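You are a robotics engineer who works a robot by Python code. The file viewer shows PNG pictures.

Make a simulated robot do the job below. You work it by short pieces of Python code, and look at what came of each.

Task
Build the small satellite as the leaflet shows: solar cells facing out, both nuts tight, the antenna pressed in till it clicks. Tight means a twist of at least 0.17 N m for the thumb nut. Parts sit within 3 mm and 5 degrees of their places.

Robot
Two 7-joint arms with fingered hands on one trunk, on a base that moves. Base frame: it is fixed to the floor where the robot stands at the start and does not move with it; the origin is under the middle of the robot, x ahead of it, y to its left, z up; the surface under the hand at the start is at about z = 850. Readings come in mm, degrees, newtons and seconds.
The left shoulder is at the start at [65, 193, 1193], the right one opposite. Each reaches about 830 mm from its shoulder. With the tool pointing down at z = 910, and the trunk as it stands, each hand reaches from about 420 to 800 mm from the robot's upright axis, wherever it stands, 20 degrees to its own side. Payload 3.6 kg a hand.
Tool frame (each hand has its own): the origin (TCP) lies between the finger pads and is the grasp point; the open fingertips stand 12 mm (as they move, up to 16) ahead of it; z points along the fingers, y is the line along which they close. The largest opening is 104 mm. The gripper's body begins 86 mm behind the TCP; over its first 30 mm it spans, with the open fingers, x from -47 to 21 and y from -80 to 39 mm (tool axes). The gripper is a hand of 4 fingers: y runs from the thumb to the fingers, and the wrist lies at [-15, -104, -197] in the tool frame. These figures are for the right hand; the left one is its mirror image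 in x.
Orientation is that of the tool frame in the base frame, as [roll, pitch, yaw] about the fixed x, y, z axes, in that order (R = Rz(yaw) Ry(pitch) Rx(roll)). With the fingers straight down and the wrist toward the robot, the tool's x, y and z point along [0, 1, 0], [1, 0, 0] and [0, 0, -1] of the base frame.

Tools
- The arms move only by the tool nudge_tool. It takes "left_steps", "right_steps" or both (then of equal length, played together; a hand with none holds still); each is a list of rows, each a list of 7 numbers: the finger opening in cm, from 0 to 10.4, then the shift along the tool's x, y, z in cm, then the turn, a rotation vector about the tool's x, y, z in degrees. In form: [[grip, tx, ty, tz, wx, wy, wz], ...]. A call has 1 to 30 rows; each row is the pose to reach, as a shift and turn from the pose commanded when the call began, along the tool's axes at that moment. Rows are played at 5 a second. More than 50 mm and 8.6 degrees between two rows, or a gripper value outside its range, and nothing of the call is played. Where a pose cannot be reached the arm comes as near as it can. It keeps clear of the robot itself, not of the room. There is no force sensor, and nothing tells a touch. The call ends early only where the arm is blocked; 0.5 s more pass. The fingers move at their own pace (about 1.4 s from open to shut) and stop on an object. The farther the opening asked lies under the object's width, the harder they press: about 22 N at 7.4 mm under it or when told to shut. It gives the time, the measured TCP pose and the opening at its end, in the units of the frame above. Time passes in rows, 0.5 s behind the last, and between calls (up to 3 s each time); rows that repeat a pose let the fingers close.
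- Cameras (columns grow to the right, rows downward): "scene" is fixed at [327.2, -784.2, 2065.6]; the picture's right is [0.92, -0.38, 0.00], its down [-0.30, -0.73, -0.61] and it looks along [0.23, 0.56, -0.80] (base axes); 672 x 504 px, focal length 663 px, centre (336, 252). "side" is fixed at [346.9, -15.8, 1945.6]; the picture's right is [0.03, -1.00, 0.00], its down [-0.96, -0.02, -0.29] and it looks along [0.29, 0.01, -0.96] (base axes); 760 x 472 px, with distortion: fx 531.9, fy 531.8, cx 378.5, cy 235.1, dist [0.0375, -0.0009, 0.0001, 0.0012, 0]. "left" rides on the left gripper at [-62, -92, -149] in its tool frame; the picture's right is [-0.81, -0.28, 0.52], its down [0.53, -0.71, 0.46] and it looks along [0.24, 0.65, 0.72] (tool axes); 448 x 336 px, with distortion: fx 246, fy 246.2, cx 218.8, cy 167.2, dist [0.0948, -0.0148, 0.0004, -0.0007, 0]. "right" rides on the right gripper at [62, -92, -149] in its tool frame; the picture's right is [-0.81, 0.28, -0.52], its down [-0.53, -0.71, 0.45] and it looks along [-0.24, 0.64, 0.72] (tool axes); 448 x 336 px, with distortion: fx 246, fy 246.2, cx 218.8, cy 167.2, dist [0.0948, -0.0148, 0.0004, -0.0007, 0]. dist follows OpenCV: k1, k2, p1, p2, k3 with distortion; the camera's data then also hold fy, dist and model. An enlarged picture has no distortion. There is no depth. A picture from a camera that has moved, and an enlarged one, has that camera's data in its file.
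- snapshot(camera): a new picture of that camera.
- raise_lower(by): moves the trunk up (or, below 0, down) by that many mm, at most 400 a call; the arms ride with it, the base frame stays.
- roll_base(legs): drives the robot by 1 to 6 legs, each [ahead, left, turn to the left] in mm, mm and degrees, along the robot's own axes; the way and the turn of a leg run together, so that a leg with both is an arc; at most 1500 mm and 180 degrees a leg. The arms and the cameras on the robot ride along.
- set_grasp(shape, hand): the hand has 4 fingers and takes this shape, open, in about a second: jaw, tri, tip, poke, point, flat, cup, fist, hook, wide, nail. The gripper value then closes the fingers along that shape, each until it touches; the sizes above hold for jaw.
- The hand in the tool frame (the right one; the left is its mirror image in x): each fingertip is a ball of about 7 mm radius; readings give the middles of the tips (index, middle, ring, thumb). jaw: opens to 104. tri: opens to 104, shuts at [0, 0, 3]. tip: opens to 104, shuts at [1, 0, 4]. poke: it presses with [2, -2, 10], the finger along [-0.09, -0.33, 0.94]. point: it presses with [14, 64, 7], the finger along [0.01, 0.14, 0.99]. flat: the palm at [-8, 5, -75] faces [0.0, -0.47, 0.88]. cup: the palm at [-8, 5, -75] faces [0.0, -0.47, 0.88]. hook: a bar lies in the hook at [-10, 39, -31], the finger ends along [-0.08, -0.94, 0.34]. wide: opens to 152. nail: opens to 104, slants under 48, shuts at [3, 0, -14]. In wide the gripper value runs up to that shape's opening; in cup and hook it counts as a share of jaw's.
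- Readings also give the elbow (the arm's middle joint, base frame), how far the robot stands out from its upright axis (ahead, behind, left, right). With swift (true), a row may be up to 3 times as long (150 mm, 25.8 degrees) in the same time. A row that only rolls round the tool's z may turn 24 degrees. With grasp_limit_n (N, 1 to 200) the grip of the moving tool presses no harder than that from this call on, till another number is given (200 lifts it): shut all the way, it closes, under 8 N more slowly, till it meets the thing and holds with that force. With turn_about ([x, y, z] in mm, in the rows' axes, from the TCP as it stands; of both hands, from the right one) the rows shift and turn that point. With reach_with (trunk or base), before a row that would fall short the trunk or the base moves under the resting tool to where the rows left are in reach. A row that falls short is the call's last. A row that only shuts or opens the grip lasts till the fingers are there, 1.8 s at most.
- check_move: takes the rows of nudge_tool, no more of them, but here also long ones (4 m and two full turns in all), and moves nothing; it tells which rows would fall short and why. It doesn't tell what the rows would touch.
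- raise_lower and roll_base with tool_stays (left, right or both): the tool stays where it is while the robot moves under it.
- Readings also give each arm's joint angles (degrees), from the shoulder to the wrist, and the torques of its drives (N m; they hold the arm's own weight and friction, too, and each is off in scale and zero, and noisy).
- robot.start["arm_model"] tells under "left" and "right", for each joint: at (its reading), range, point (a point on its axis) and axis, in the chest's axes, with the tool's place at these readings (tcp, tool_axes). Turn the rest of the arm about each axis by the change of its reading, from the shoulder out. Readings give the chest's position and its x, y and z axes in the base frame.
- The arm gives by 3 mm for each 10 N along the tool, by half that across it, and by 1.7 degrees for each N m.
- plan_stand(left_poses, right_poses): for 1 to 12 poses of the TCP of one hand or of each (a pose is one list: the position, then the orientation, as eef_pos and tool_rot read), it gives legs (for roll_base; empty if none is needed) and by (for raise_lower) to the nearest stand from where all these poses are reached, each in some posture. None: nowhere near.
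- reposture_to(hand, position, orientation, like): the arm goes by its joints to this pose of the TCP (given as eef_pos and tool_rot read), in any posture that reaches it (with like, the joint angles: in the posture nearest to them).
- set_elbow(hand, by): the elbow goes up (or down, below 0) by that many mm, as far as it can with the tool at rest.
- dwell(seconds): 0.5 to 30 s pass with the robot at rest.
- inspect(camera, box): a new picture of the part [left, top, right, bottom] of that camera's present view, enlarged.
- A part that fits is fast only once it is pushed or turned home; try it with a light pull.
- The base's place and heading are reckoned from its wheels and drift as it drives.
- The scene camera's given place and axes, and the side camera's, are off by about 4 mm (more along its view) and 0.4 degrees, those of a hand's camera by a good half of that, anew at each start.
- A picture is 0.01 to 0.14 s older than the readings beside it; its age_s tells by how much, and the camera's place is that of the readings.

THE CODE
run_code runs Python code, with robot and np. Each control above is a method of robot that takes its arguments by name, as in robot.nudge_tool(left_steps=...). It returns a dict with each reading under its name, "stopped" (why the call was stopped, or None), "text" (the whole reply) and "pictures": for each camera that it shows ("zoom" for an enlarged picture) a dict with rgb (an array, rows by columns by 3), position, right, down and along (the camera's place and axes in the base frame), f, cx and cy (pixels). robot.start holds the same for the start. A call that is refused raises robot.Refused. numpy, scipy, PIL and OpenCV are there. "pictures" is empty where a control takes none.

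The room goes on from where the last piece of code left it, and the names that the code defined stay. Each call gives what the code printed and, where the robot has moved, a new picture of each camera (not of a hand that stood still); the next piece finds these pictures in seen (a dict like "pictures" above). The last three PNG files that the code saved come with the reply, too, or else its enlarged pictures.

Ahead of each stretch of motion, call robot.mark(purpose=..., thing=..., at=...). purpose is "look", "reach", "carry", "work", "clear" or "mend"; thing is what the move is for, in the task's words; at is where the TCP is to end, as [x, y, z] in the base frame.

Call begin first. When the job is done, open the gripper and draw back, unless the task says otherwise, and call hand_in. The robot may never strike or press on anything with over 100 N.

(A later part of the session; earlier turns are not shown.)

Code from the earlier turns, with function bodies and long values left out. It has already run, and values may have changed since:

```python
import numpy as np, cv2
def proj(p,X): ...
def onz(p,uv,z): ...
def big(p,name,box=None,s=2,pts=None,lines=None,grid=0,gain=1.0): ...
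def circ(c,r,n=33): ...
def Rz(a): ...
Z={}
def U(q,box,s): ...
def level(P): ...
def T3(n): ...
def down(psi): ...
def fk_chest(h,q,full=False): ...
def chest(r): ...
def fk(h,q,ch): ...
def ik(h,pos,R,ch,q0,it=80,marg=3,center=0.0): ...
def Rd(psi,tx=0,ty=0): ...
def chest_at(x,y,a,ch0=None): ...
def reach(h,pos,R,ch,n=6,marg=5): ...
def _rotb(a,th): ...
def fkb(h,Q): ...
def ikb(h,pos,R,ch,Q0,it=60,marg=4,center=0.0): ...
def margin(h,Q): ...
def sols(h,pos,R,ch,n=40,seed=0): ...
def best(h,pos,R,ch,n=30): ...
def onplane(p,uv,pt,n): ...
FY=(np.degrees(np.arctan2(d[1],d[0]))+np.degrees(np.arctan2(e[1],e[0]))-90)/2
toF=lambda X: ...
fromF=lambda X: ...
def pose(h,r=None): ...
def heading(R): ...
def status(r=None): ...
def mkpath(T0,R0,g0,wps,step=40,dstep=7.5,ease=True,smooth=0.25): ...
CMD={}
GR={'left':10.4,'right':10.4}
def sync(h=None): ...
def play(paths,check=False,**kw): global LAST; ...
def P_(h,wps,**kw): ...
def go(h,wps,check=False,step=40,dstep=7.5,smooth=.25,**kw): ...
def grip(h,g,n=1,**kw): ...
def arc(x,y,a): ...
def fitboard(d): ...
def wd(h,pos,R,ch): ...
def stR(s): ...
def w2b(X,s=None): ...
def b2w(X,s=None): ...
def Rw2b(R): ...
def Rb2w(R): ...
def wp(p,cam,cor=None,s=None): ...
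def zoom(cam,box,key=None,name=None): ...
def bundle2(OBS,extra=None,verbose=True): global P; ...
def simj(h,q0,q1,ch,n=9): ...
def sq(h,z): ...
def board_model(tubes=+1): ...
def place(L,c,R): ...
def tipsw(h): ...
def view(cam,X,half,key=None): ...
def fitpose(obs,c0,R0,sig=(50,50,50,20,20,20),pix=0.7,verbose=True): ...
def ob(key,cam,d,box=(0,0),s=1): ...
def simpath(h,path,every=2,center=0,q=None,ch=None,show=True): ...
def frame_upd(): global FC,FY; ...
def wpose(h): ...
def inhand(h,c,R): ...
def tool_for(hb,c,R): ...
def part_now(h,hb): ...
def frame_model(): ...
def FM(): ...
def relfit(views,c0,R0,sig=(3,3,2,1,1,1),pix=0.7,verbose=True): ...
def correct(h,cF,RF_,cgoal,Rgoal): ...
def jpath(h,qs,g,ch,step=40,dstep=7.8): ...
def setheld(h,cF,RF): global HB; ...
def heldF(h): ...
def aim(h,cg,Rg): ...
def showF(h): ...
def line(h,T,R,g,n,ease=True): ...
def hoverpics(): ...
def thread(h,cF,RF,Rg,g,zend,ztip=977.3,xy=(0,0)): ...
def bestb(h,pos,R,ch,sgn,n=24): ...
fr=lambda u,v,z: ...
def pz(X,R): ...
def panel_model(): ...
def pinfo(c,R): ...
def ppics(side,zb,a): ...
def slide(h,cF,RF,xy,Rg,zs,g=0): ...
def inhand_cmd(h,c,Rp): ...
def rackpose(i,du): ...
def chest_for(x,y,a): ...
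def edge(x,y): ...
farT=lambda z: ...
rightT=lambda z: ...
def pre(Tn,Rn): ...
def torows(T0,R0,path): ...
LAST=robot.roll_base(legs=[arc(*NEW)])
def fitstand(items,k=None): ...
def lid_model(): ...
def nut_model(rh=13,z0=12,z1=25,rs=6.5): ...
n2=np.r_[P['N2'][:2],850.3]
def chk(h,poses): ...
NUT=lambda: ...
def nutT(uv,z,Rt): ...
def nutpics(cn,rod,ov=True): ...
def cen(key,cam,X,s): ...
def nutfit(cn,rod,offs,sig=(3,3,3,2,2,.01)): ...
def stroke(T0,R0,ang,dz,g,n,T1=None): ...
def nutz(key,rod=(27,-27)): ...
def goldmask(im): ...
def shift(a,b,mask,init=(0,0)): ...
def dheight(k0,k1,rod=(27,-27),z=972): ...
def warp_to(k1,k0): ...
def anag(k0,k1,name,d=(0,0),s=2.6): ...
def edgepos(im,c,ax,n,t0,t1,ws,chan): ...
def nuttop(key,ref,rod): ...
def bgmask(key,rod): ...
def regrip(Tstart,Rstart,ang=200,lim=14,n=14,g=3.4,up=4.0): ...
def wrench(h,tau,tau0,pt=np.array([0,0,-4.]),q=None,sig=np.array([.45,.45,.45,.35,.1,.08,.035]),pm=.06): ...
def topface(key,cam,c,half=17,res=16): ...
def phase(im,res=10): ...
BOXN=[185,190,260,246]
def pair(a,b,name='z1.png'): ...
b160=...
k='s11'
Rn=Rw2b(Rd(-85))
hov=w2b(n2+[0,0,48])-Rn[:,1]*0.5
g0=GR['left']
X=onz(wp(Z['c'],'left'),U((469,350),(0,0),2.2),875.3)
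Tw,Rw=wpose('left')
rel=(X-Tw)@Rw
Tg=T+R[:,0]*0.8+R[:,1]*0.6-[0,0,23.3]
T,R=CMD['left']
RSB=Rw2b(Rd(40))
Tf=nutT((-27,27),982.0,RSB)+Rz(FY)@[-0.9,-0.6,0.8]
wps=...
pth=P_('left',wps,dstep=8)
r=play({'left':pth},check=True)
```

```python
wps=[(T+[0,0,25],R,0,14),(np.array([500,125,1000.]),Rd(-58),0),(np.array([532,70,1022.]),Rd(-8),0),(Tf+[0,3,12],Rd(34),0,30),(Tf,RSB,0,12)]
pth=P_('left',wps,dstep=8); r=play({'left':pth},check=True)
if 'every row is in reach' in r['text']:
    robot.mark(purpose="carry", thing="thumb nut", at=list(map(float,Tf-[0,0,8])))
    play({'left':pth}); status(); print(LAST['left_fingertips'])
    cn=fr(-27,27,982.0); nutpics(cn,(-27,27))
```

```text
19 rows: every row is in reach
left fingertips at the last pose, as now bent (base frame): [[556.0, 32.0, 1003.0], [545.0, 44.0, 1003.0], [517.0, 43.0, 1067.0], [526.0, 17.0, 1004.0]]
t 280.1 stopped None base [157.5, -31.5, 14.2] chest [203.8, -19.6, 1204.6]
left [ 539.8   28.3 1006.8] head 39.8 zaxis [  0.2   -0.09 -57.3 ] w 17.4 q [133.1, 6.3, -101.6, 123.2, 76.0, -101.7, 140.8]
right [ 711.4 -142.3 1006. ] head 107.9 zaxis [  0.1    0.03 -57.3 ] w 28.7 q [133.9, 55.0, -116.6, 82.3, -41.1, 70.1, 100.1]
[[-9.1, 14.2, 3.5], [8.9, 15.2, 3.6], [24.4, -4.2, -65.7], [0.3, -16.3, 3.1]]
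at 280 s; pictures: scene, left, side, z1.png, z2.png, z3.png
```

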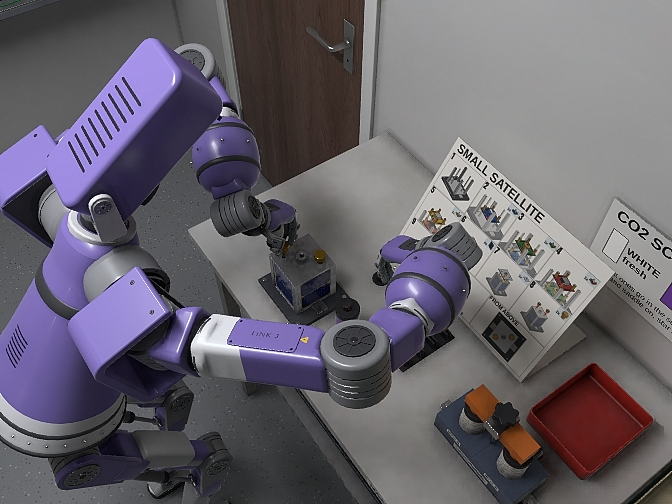

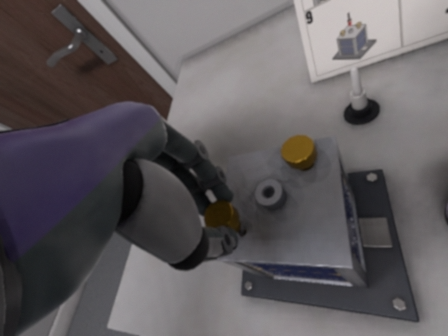

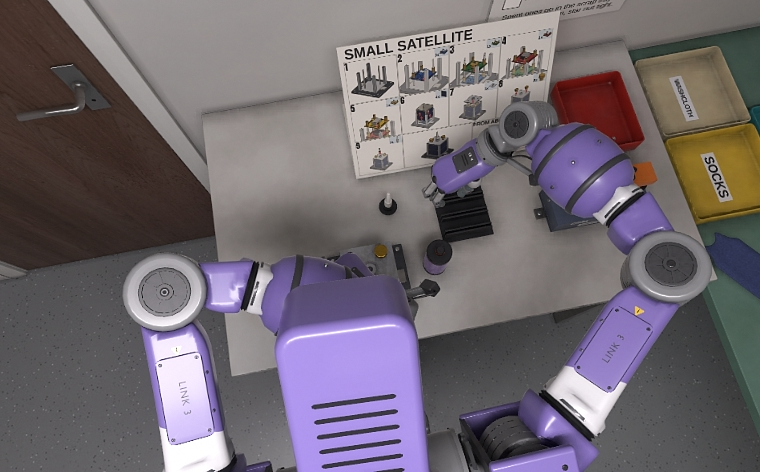

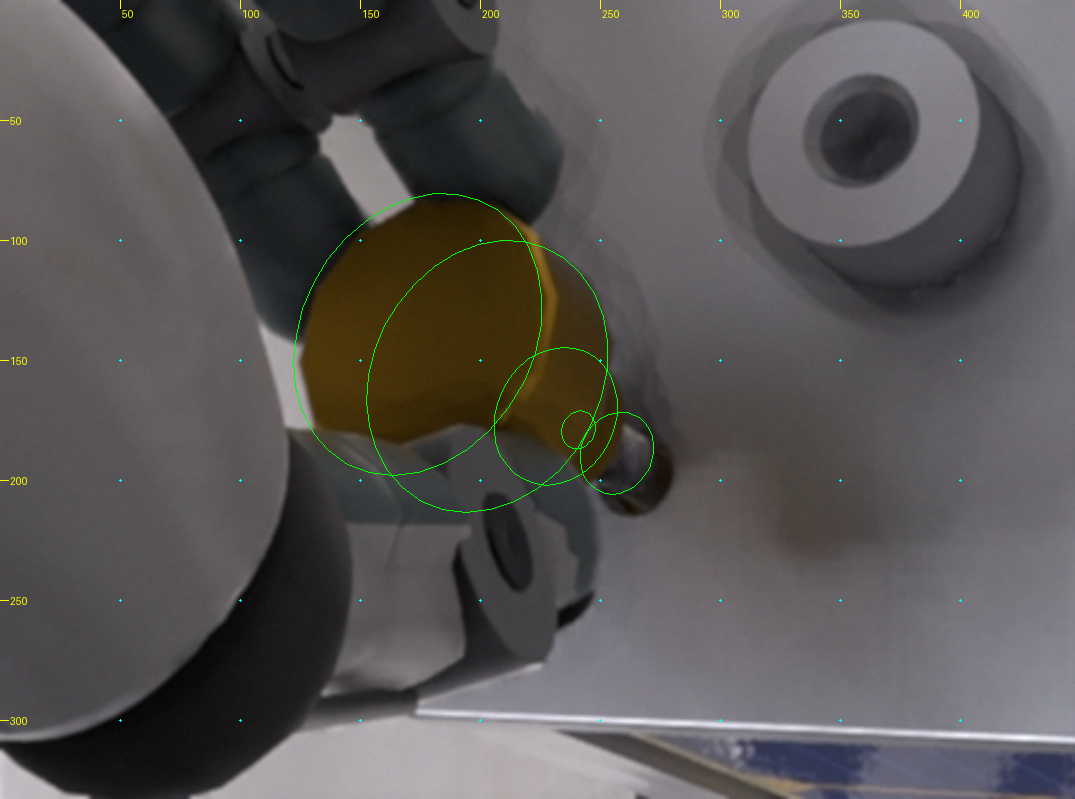

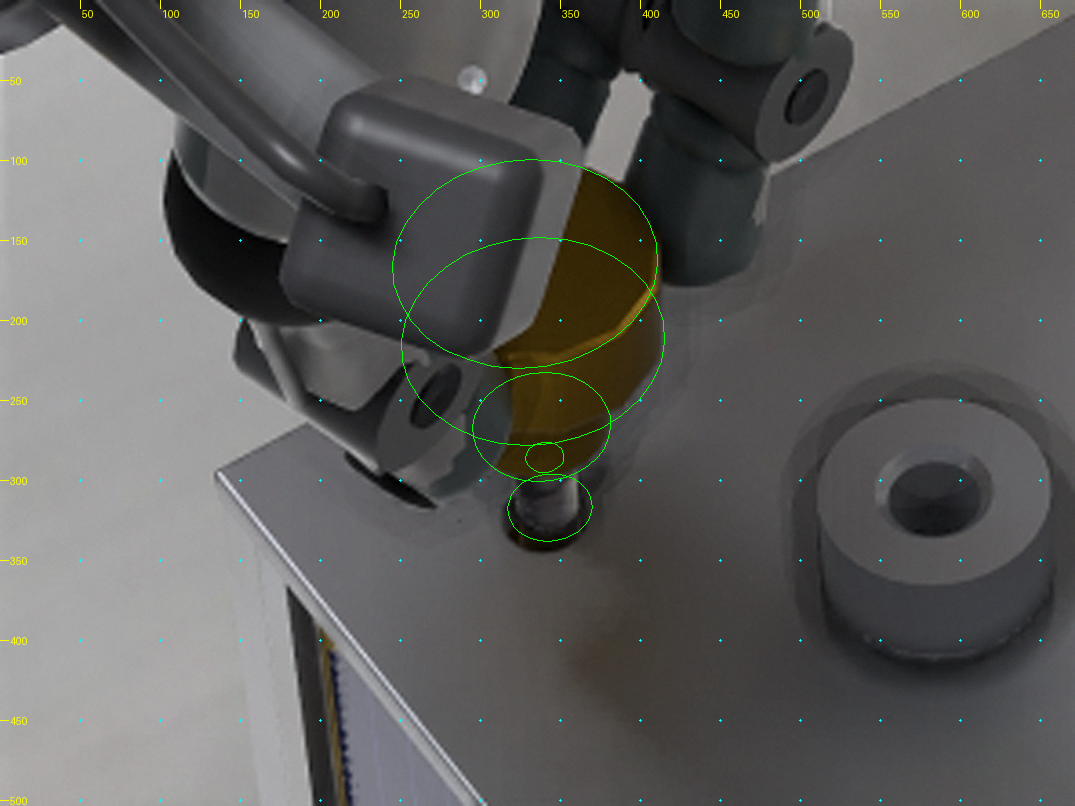

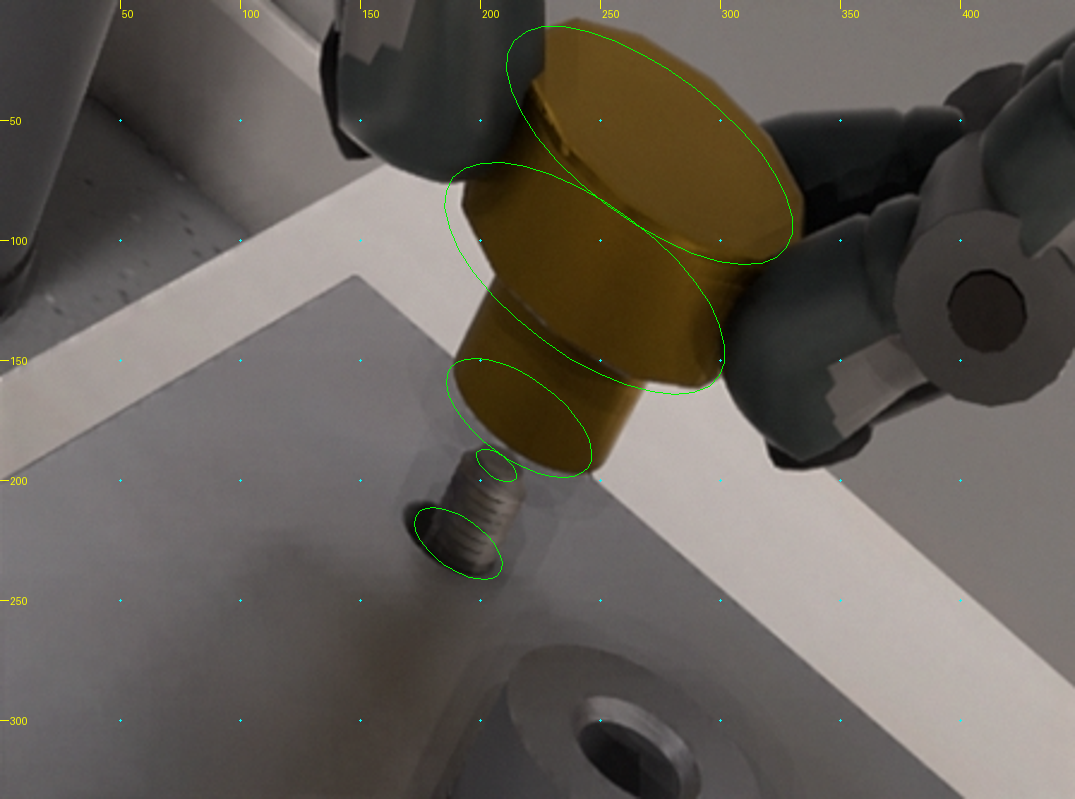

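```python
cF,RF=nutfit(cn,(-27,27),{'d':('right',2.4,(0,-3),(12,-7),(8,-4)),'b':('scene',1.6,(-1,0),(3,-5),(1,-4))})
RF=np.eye(3)
w=[(*correct('left',cF,RF,(-27,27,z),RF),0,st) for z,st in((979,2),(973.0,2))]
go('left',w,smooth=0.05); status(); print(CMD['left'][0],LAST['left_fingertips'],LAST['left_joint torques'])
cn=fr(-27,27,973.7); nutpics(cn,(-27,27))
```

```text
d right [0.7 0.9 0.7]
  b scene [0.4 0.4 0.4]
part in frame [-26.65  27.01 982.49] rpy [-0.13  0.34 -0.  ] | shift vs prediction [ 0.35  0.01  0.49 -0.13  0.34  0.  ] sd [0.18 0.33 0.32 0.53 0.4  0.01]
t 281.7 stopped None base [157.5, -31.6, 14.1] chest [203.7, -19.7, 1204.6]
left [538.3  29.  998.1] head 39.9 zaxis [  0.28  -0.03 -57.3 ] w 17.5 q [132.2, 6.0, -102.6, 123.3, 74.9, -101.4, 141.6]
right [ 711.3 -142.4 1006.1] head 107.9 zaxis [  0.1    0.03 -57.3 ] w 28.7 q [133.9, 55.0, -116.6, 82.3, -41.1, 70.1, 100.1]
[539.11  28.77 997.93] [[-9.1, 14.2, 3.5], [8.9, 15.2, 3.6], [24.4, -4.2, -65.7], [0.3, -16.3, 3.1]] [12.2, 0.92, 5.78, -1.13, -0.52, -0.59, 0.0]
at 282 s; pictures: scene, left, side, z1.png, z2.png, z3.png
```

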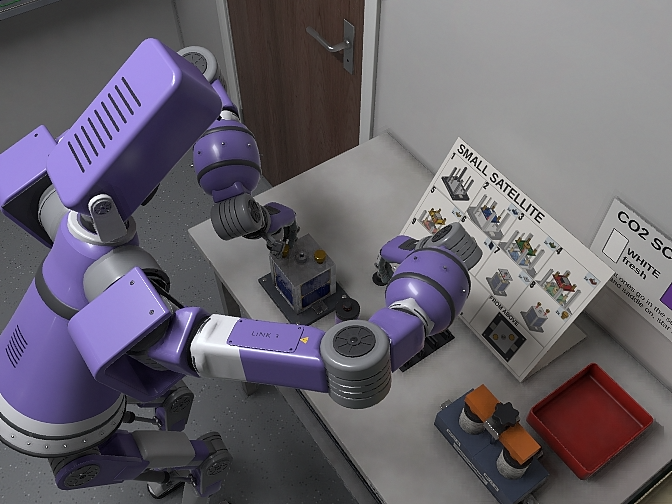

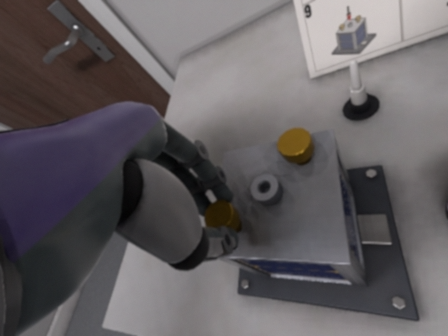

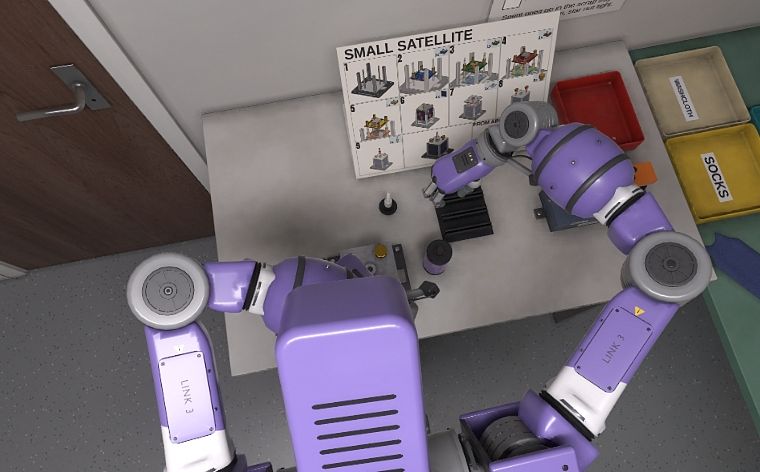

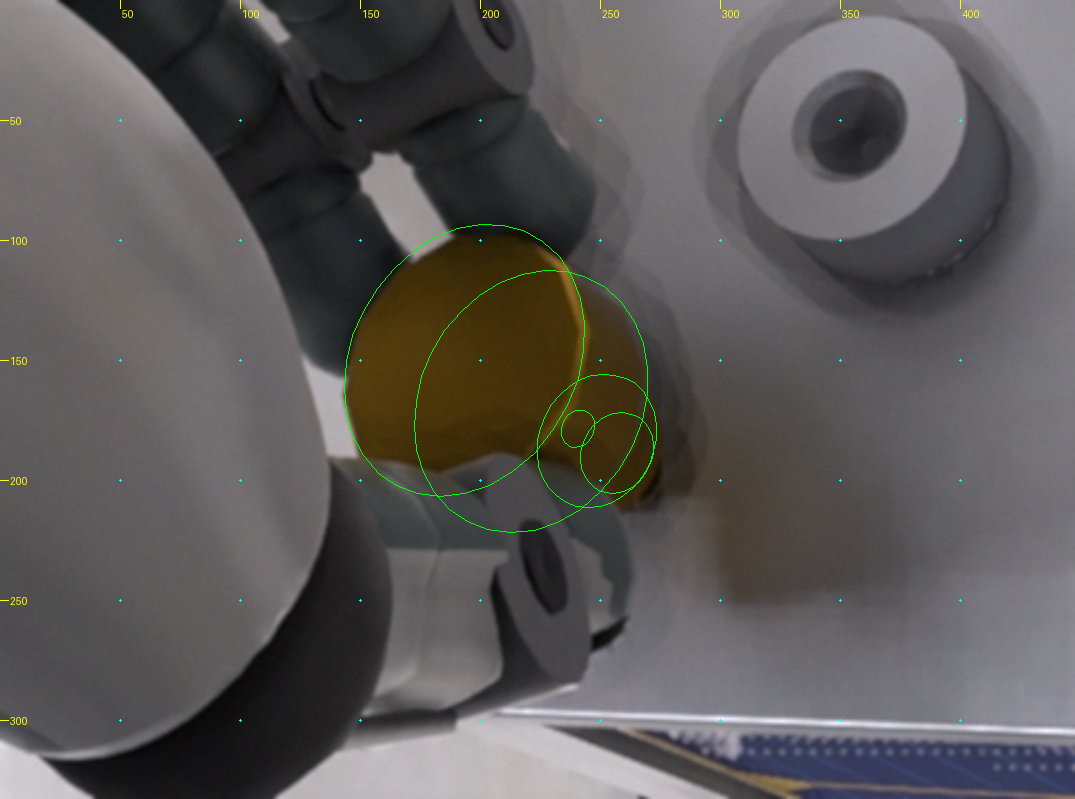

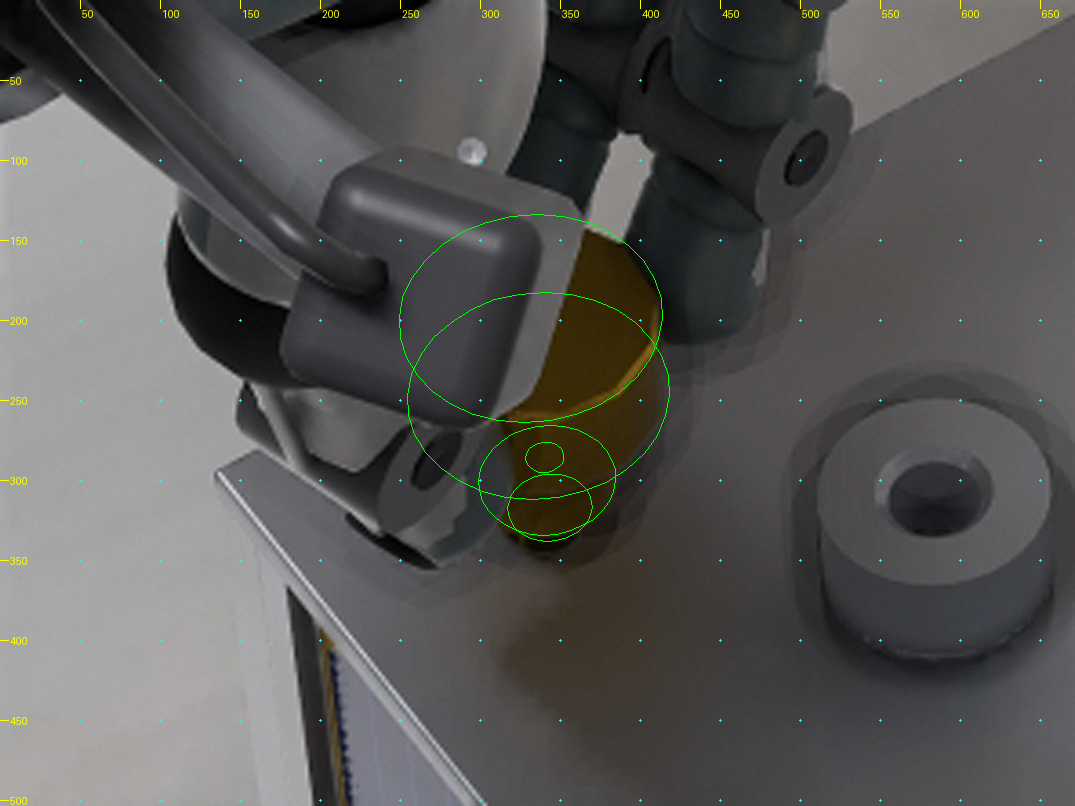

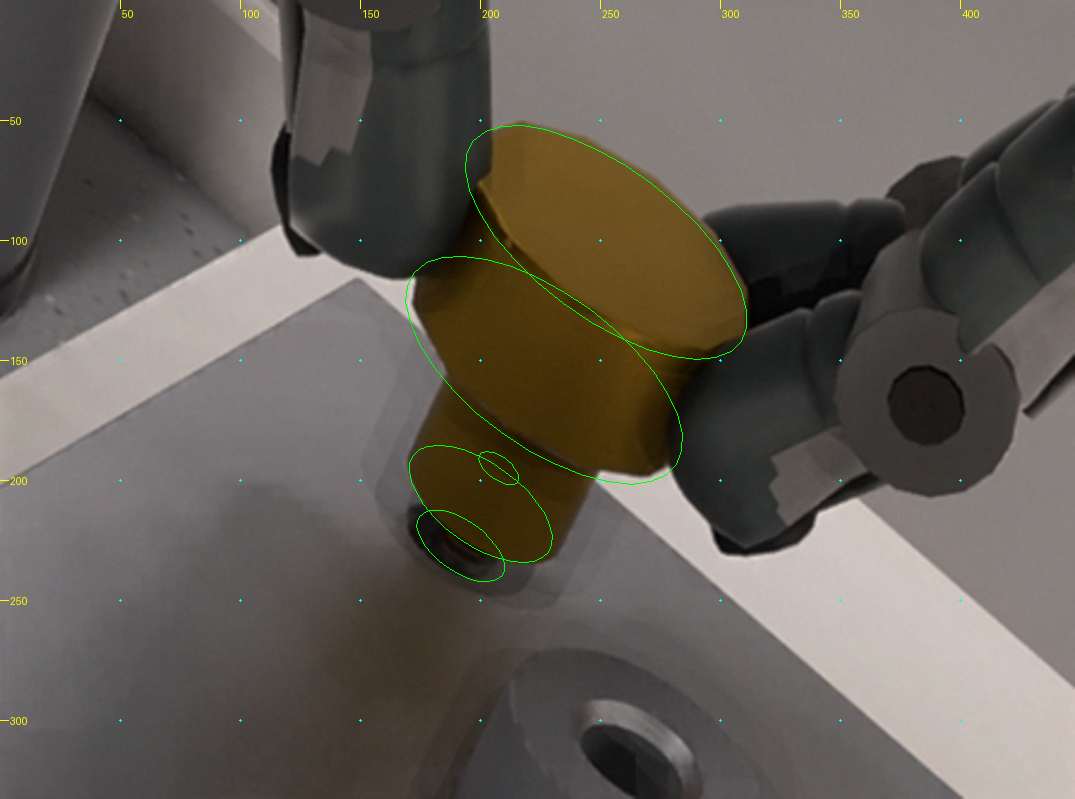

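```python
T,R=CMD['left']; TB=T.copy(); RSB=R.copy()
robot.mark(purpose="work", thing="thumb nut", at=list(map(float,T-[0,0,5])))
pth=[(T-[0,0,1.2],R,0)]+stroke(T-[0,0,1.2],R,-220,-0.6,0,26)
r=play({'left':pth},check=True)
def bgmask(key,rod):
    p=wp(Z[key],'right'); m=np.zeros(p['rgb'].shape[:2],np.uint8)
    if rod==(27,-27):
        q=proj(p,[fr(0,-47.4,959),fr(46,-47.4,959),fr(46,-47.4,940),fr(0,-47.4,940)]); cv2.fillPoly(m,[q.astype(np.int32)],1)
    else:
        q=proj(p,[fr(-50,25,969.4),fr(-50,-10,969.4)]); cv2.line(m,tuple(int(v) for v in q[0]),tuple(int(v) for v in q[1]),1,18)
        q=proj(p,circ(fr(-0.7,-1,981.9),8)); cv2.fillPoly(m,[q.astype(np.int32)],1)
    m[:8]=0;m[-8:]=0;m[:,:8]=0;m[:,-8:]=0
    return m>0
if 'every row is in reach' in r['text']:
    play({'left':pth},swift=True); status(); print(CMD['left'][0],LAST['left_fingertips'],LAST['left_joint torques'])
    TQB=[LAST['left_joint torques']]
    nutz('b1',(-27,27)); print(nuttop('b1','b1',(-27,27)))
    big(wp(Z['b1'],'right'),'z1.png',s=2.4,gain=1.5,lines=place(NUT(),fr(-27,27,973.2),np.eye(3)))
```

```text
27 rows: every row is in reach
left fingertips at the last pose, as now bent (base frame): [[523.0, 37.0, 992.0], [523.0, 19.0, 992.0], [542.0, 3.0, 1062.0], [554.0, 28.0, 993.0]]
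t 287.6 stopped None base [157.5, -31.6, 14.2] chest [205.8, -18.5, 1203.6]
left [538.9  27.6 996.9] head -179.9 zaxis [  0.4  -0.3 -57.3] w 18.0 q [119.3, 6.3, -94.4, 81.8, 126.6, -103.3, -115.7]
right [ 711.5 -142.5 1006.1] head 107.9 zaxis [  0.1    0.03 -57.3 ] w 28.7 q [134.3, 55.1, -116.5, 82.5, -41.2, 70.3, 100.3]
[539.11  28.77 996.13] [[-7.9, 14.8, 3.1], [9.3, 13.9, 2.8], [24.4, -4.2, -65.7], [-1.6, -16.5, 2.9]] [13.64, 0.1, 6.03, 0.44, 0.7, -0.39, -0.03]
9.19999999999991
at 288 s; pictures: scene, left, side, z1.png
```

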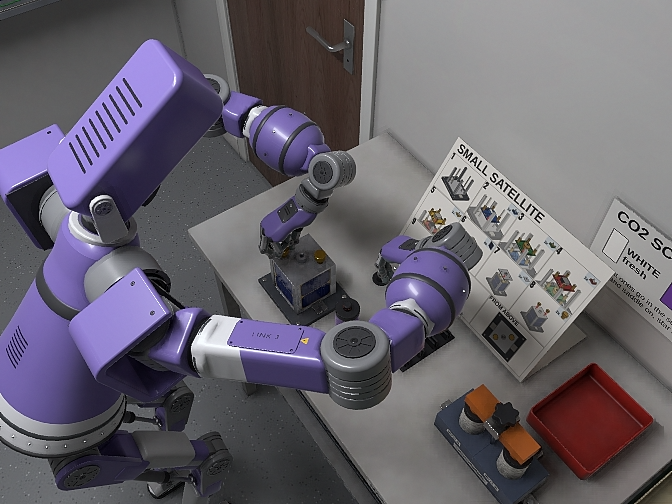

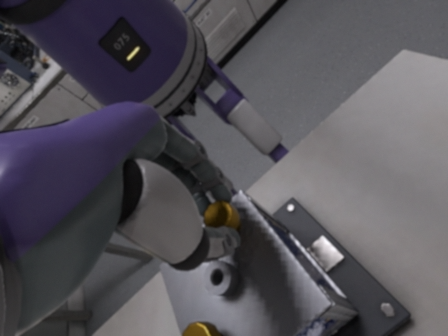

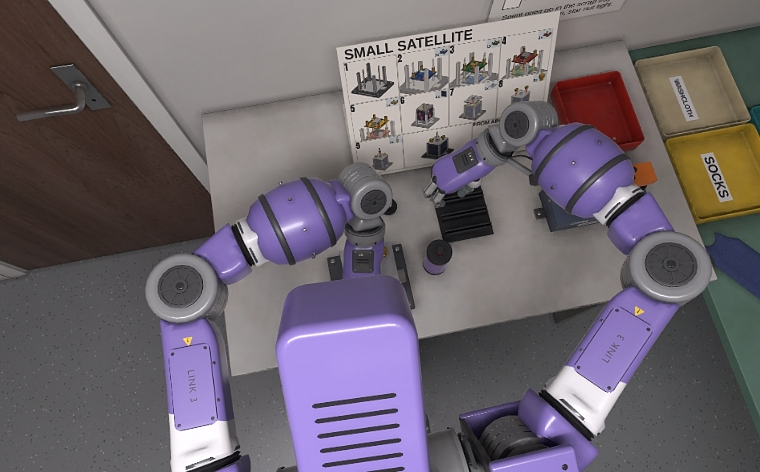

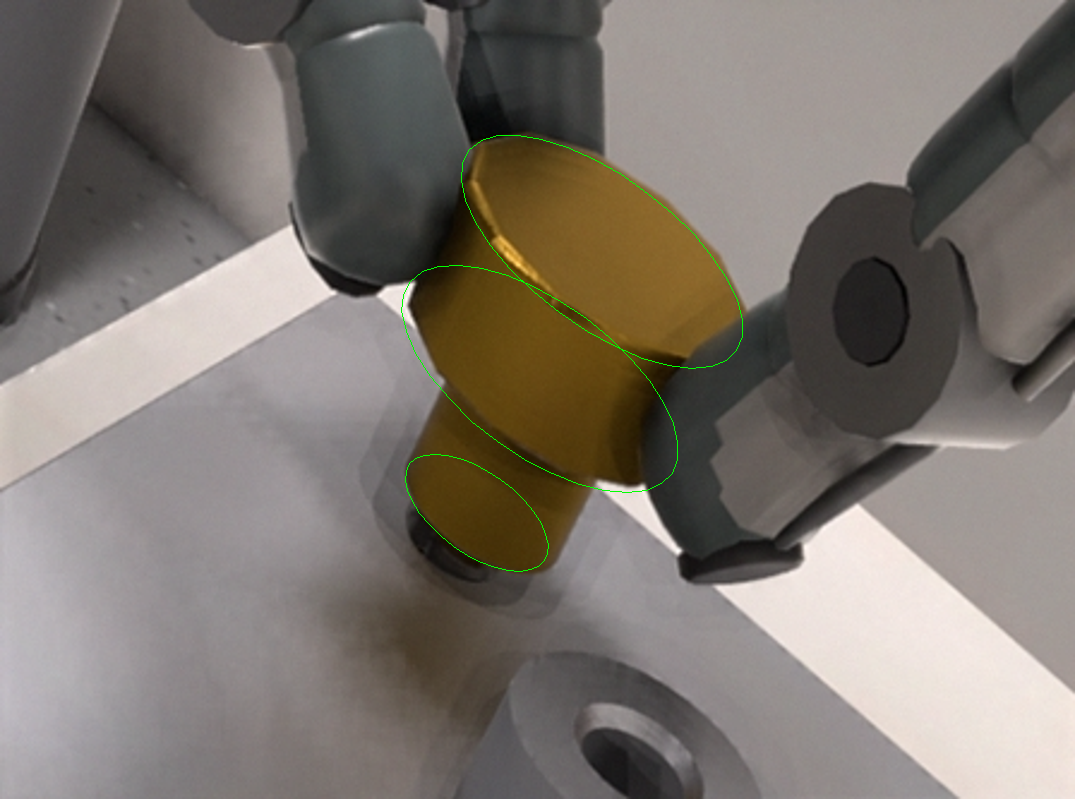

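```python
hB_=[9.2]
for i in range(5):
    T2=np.r_[TB[:2],CMD['left'][0][2]+(0.9 if i==0 else 0.3)]
    r=regrip(T2,RSB,ang=220,n=15,lim=14)
    if r['stopped']: break
    r=play({'left':stroke(T2,RSB,-220,-0.9,0,22)},swift=True)
    k='b%d'%(2+i); nutz(k,(-27,27)); h=nuttop(k,'b1',(-27,27)); hB_.append(h); TQB.append(LAST['left_joint torques'])
    print(k,'h %.2f'%h,r['stopped'],pose('left')[0]-CMD['left'][0],'head %.1f'%heading(pose('left')[1]),LAST['left_joint torques'],LAST['left_fingertips'])
    if r['stopped'] or hB_[-2]-h<0.25 or abs(LAST['left_joint torques'][6])>0.3: break
big(wp(Z[k],'right'),'z1.png',s=2.4,gain=1.5,lines=place(NUT(),fr(-27,27,969.3),np.eye(3)))
```

```text
b2 h 8.58 None [ 0.19 -0.57  1.27] head -179.6 [14.95, 0.82, 6.22, 0.42, 0.84, -0.97, 0.07] [[-10.4, 13.0, 4.4], [9.1, 13.5, 4.0], [25.2, -4.9, -66.3], [-1.8, -17.8, 2.9]]
b3 h 7.96 None [-0.31 -1.97  0.37] head -179.8 [14.07, -0.82, 6.54, 0.46, 1.27, -0.72, 0.01] [[-8.4, 14.6, 4.8], [9.0, 13.8, 2.7], [24.9, -3.7, -65.1], [0.7, -17.9, 2.8]]
b4 h 7.42 None [-0.71 -1.67  0.57] head -179.8 [14.27, -0.92, 6.17, 0.6, 1.39, -0.77, 0.04] [[-8.6, 14.6, 4.0], [7.5, 13.6, 4.6], [24.9, -4.7, -64.7], [-0.2, -17.1, 2.9]]
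b5 h 6.86 None [-0.01 -2.07 -0.23] head -179.9 [14.43, 0.15, 5.21, -0.09, 0.6, -0.89, 0.04] [[-8.3, 14.0, 4.1], [9.7, 12.1, 3.6], [25.0, -4.8, -65.6], [-0.1, -18.3, 3.1]]
b6 h 6.42 None [ 0.29 -1.07 -1.23] head 180.0 [14.83, -0.68, 6.26, 0.96, 1.45, -0.58, 0.08] [[-9.4, 13.6, 4.2], [9.2, 14.5, 3.5], [25.2, -4.0, -65.7], [-2.2, -17.1, 2.7]]
at 340 s; pictures: scene, left, side, z1.png
```

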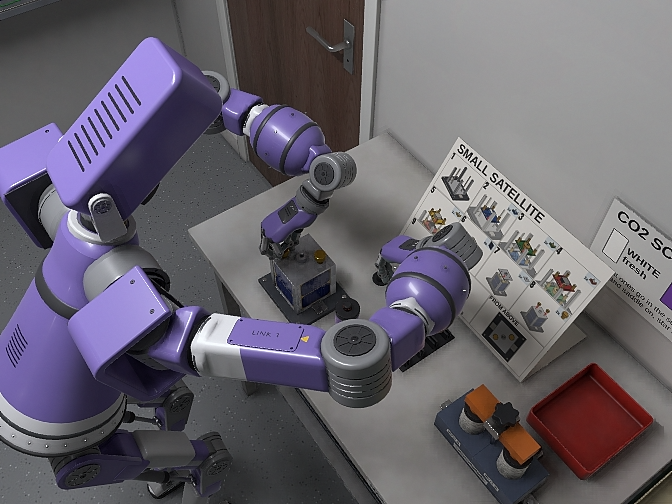

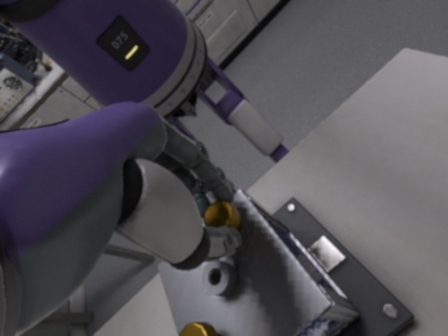

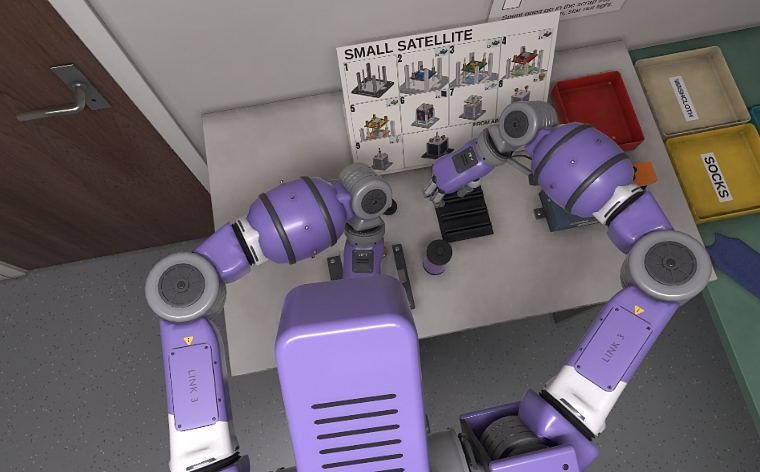

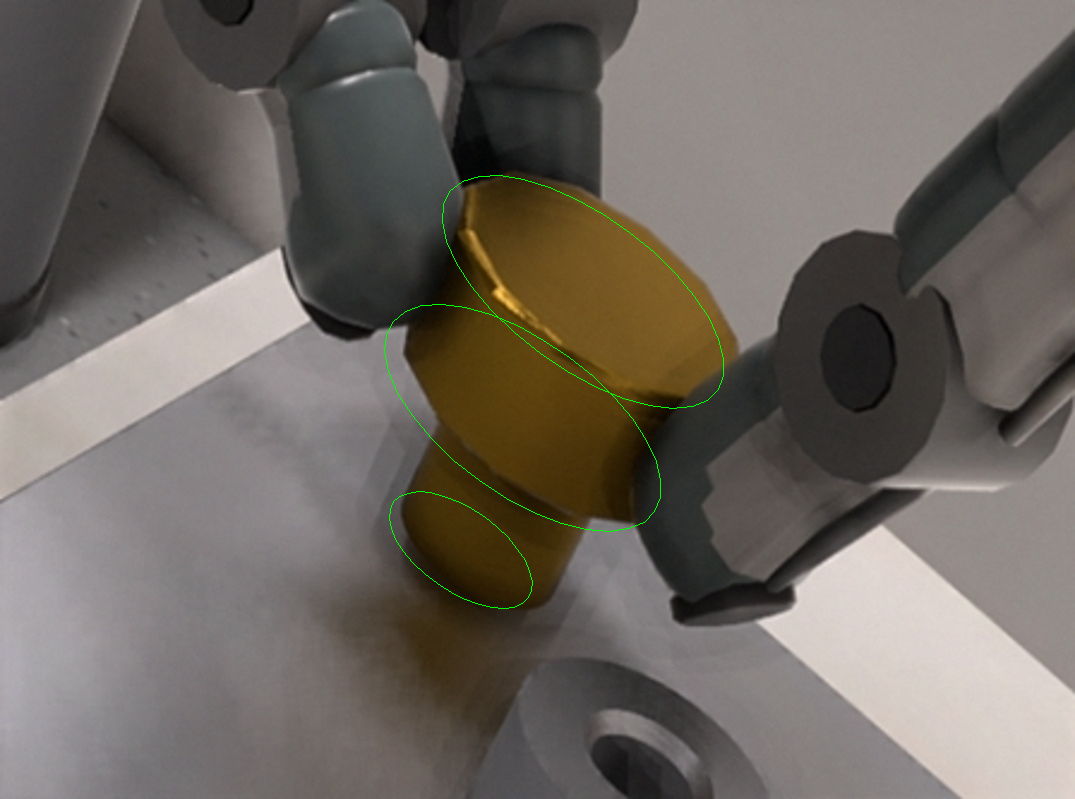

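```python
bB=np.array(TQB[1:]).mean(0)
T2=np.r_[TB[:2],CMD['left'][0][2]+0.3]
regrip(T2,RSB,ang=220,n=15,lim=200); zoom('left',BOXN,'t0')
r=play({'left':stroke(T2,RSB,-220,-0.9,0,22)},swift=True); zoom('left',BOXN,'t1'); pair('t0','t1')
k='b7'; nutz(k,(-27,27)); h=nuttop(k,'b1',(-27,27)); hB_.append(h)
print(k,'h %.2f'%h,r['stopped'],pose('left')[0]-CMD['left'][0],'head %.1f'%heading(pose('left')[1]),LAST['left_joint torques'],LAST['left_fingertips'])
print(wrench('left',LAST['left_joint torques'],bB))
```

```text
b7 h 5.76 None [ 1.29 -1.67  0.17] head -180.0 [14.65, -1.19, 6.33, 0.4, 1.26, -0.44, -0.03] [[-8.7, 13.7, 3.8], [9.5, 13.3, 3.3], [24.7, -3.3, -65.6], [0.5, -15.8, 3.0]]
(array([ 0.27, -1.78,  0.14,  0.01, -0.  , -0.02]), array([0.59, 0.42, 0.86, 0.06, 0.06, 0.05]), array([0.86]))
at 350 s; pictures: scene, side, z1.png
```

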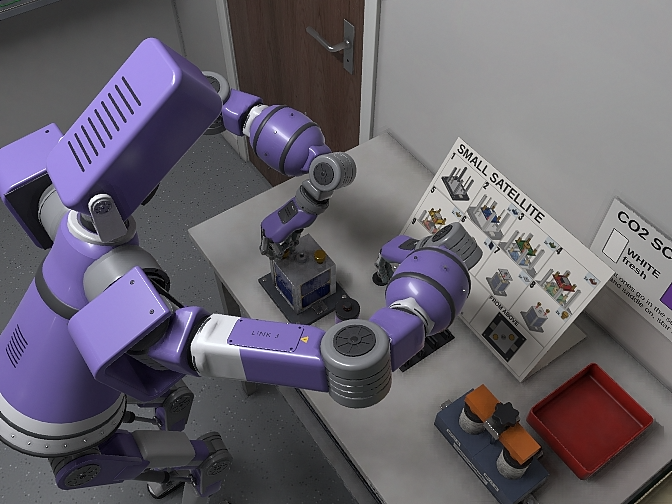

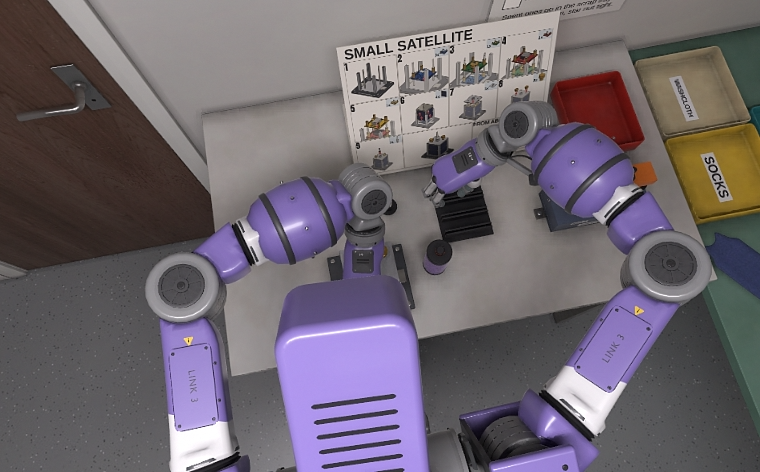

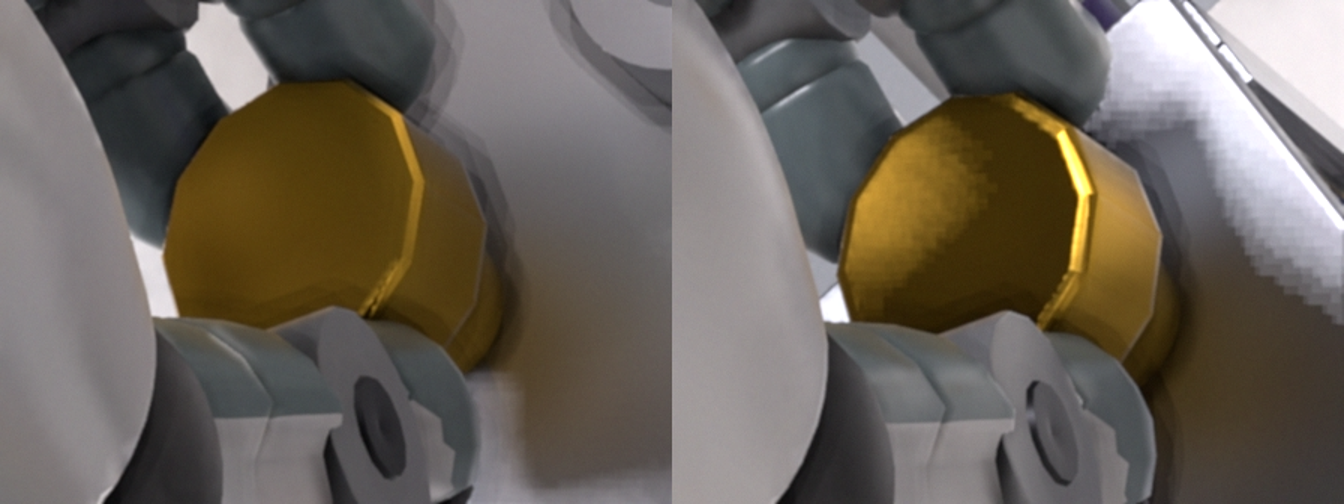

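```python
T2=np.r_[TB[:2],CMD['left'][0][2]+0.3]
regrip(T2,RSB,ang=220,n=15,lim=200); zoom('left',BOXN,'t0')
r=play({'left':stroke(T2,RSB,-175,-0.7,0,19)},swift=True); zoom('left',BOXN,'t1'); pair('t0','t1')
print(r['stopped'],pose('left')[0]-CMD['left'][0],'head %.1f'%heading(pose('left')[1]),LAST['left_joint torques'],LAST['left_fingertips'])
```

```text
None [-0.31 -0.97 -1.73] head -135.0 [14.05, -1.57, 7.66, 0.65, 1.57, -0.12, 0.0] [[-7.7, 13.4, 4.2], [9.5, 13.9, 3.1], [24.8, -5.4, -66.0], [0.5, -15.3, 3.1]]
at 360 s; pictures: scene, left, side, z1.png
```

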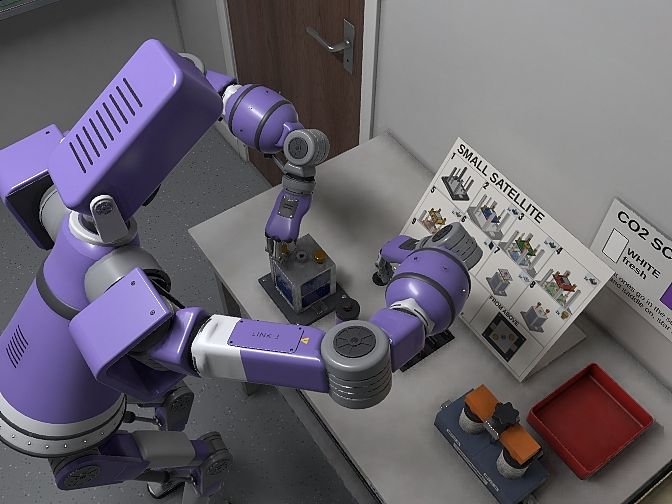

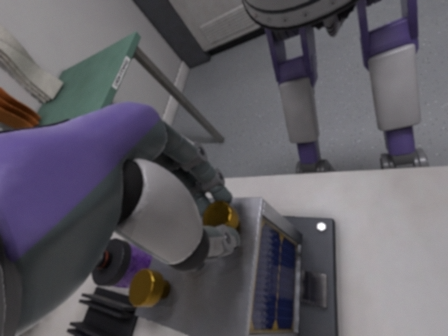

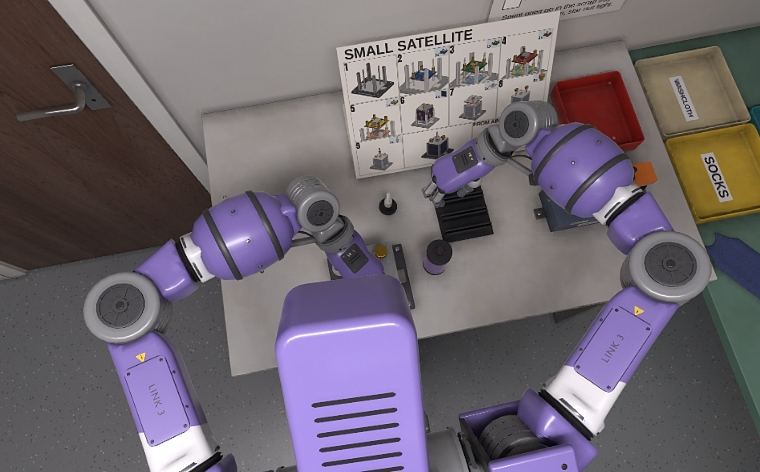

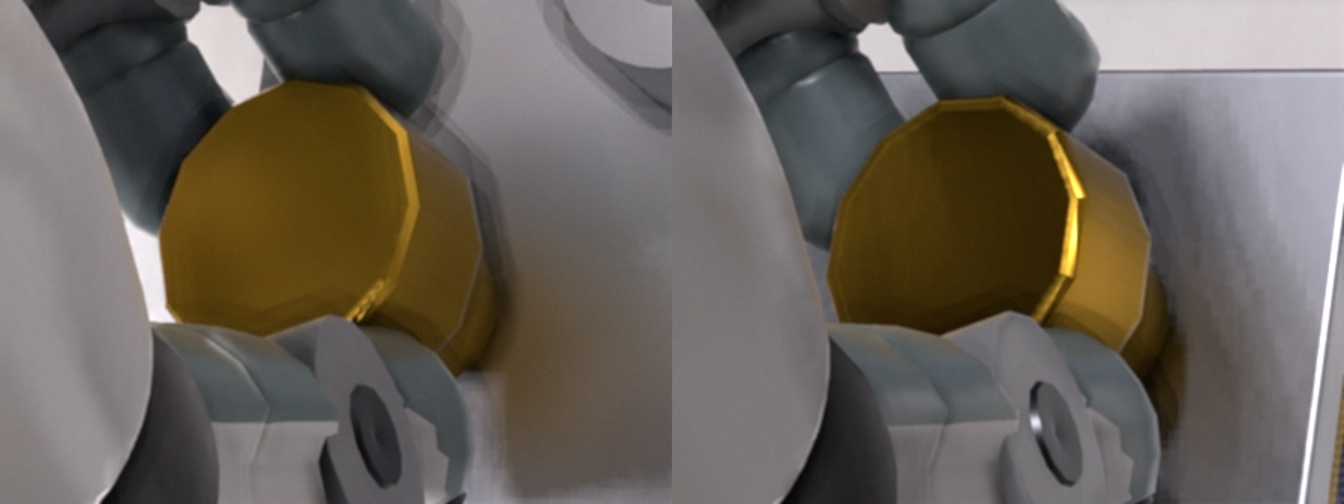

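```python
T,R=CMD['left']
r=play({'left':stroke(T,R,-45,0,0,7)})
print(r['stopped'],pose('left')[0]-CMD['left'][0],'head %.1f'%heading(pose('left')[1]),LAST['left_joint torques'],LAST['left_fingertips'],LAST['left_joint angles'])
zoom('left',BOXN,'t2'); pair('t1','t2')
print(wrench('left',LAST['left_joint torques'],bB))
k='b8'; nutz(k,(-27,27)); h=nuttop(k,'b1',(-27,27)); print(h)
big(wp(Z[k],'right'),'z2.png',s=2.2,gain=1.5)
```

```text
None [ 0.49 -2.27 -0.63] head -179.4 [15.0, -0.36, 6.03, 0.99, 1.29, -1.3, 0.0] [[-6.8, 14.9, 3.4], [9.6, 12.2, 3.0], [24.8, -5.4, -66.0], [-4.4, -15.4, 2.9]] [120.4, 6.1, -97.1, 81.7, 128.2, -101.4, -116.8]
(array([-1.23,  1.18,  1.53,  0.01, -0.01, -0.16]), array([0.59, 0.42, 0.86, 0.06, 0.06, 0.05]), array([0.57]))
5.619999999999987
at 362 s; pictures: scene, left, side, z1.png, z2.png
```

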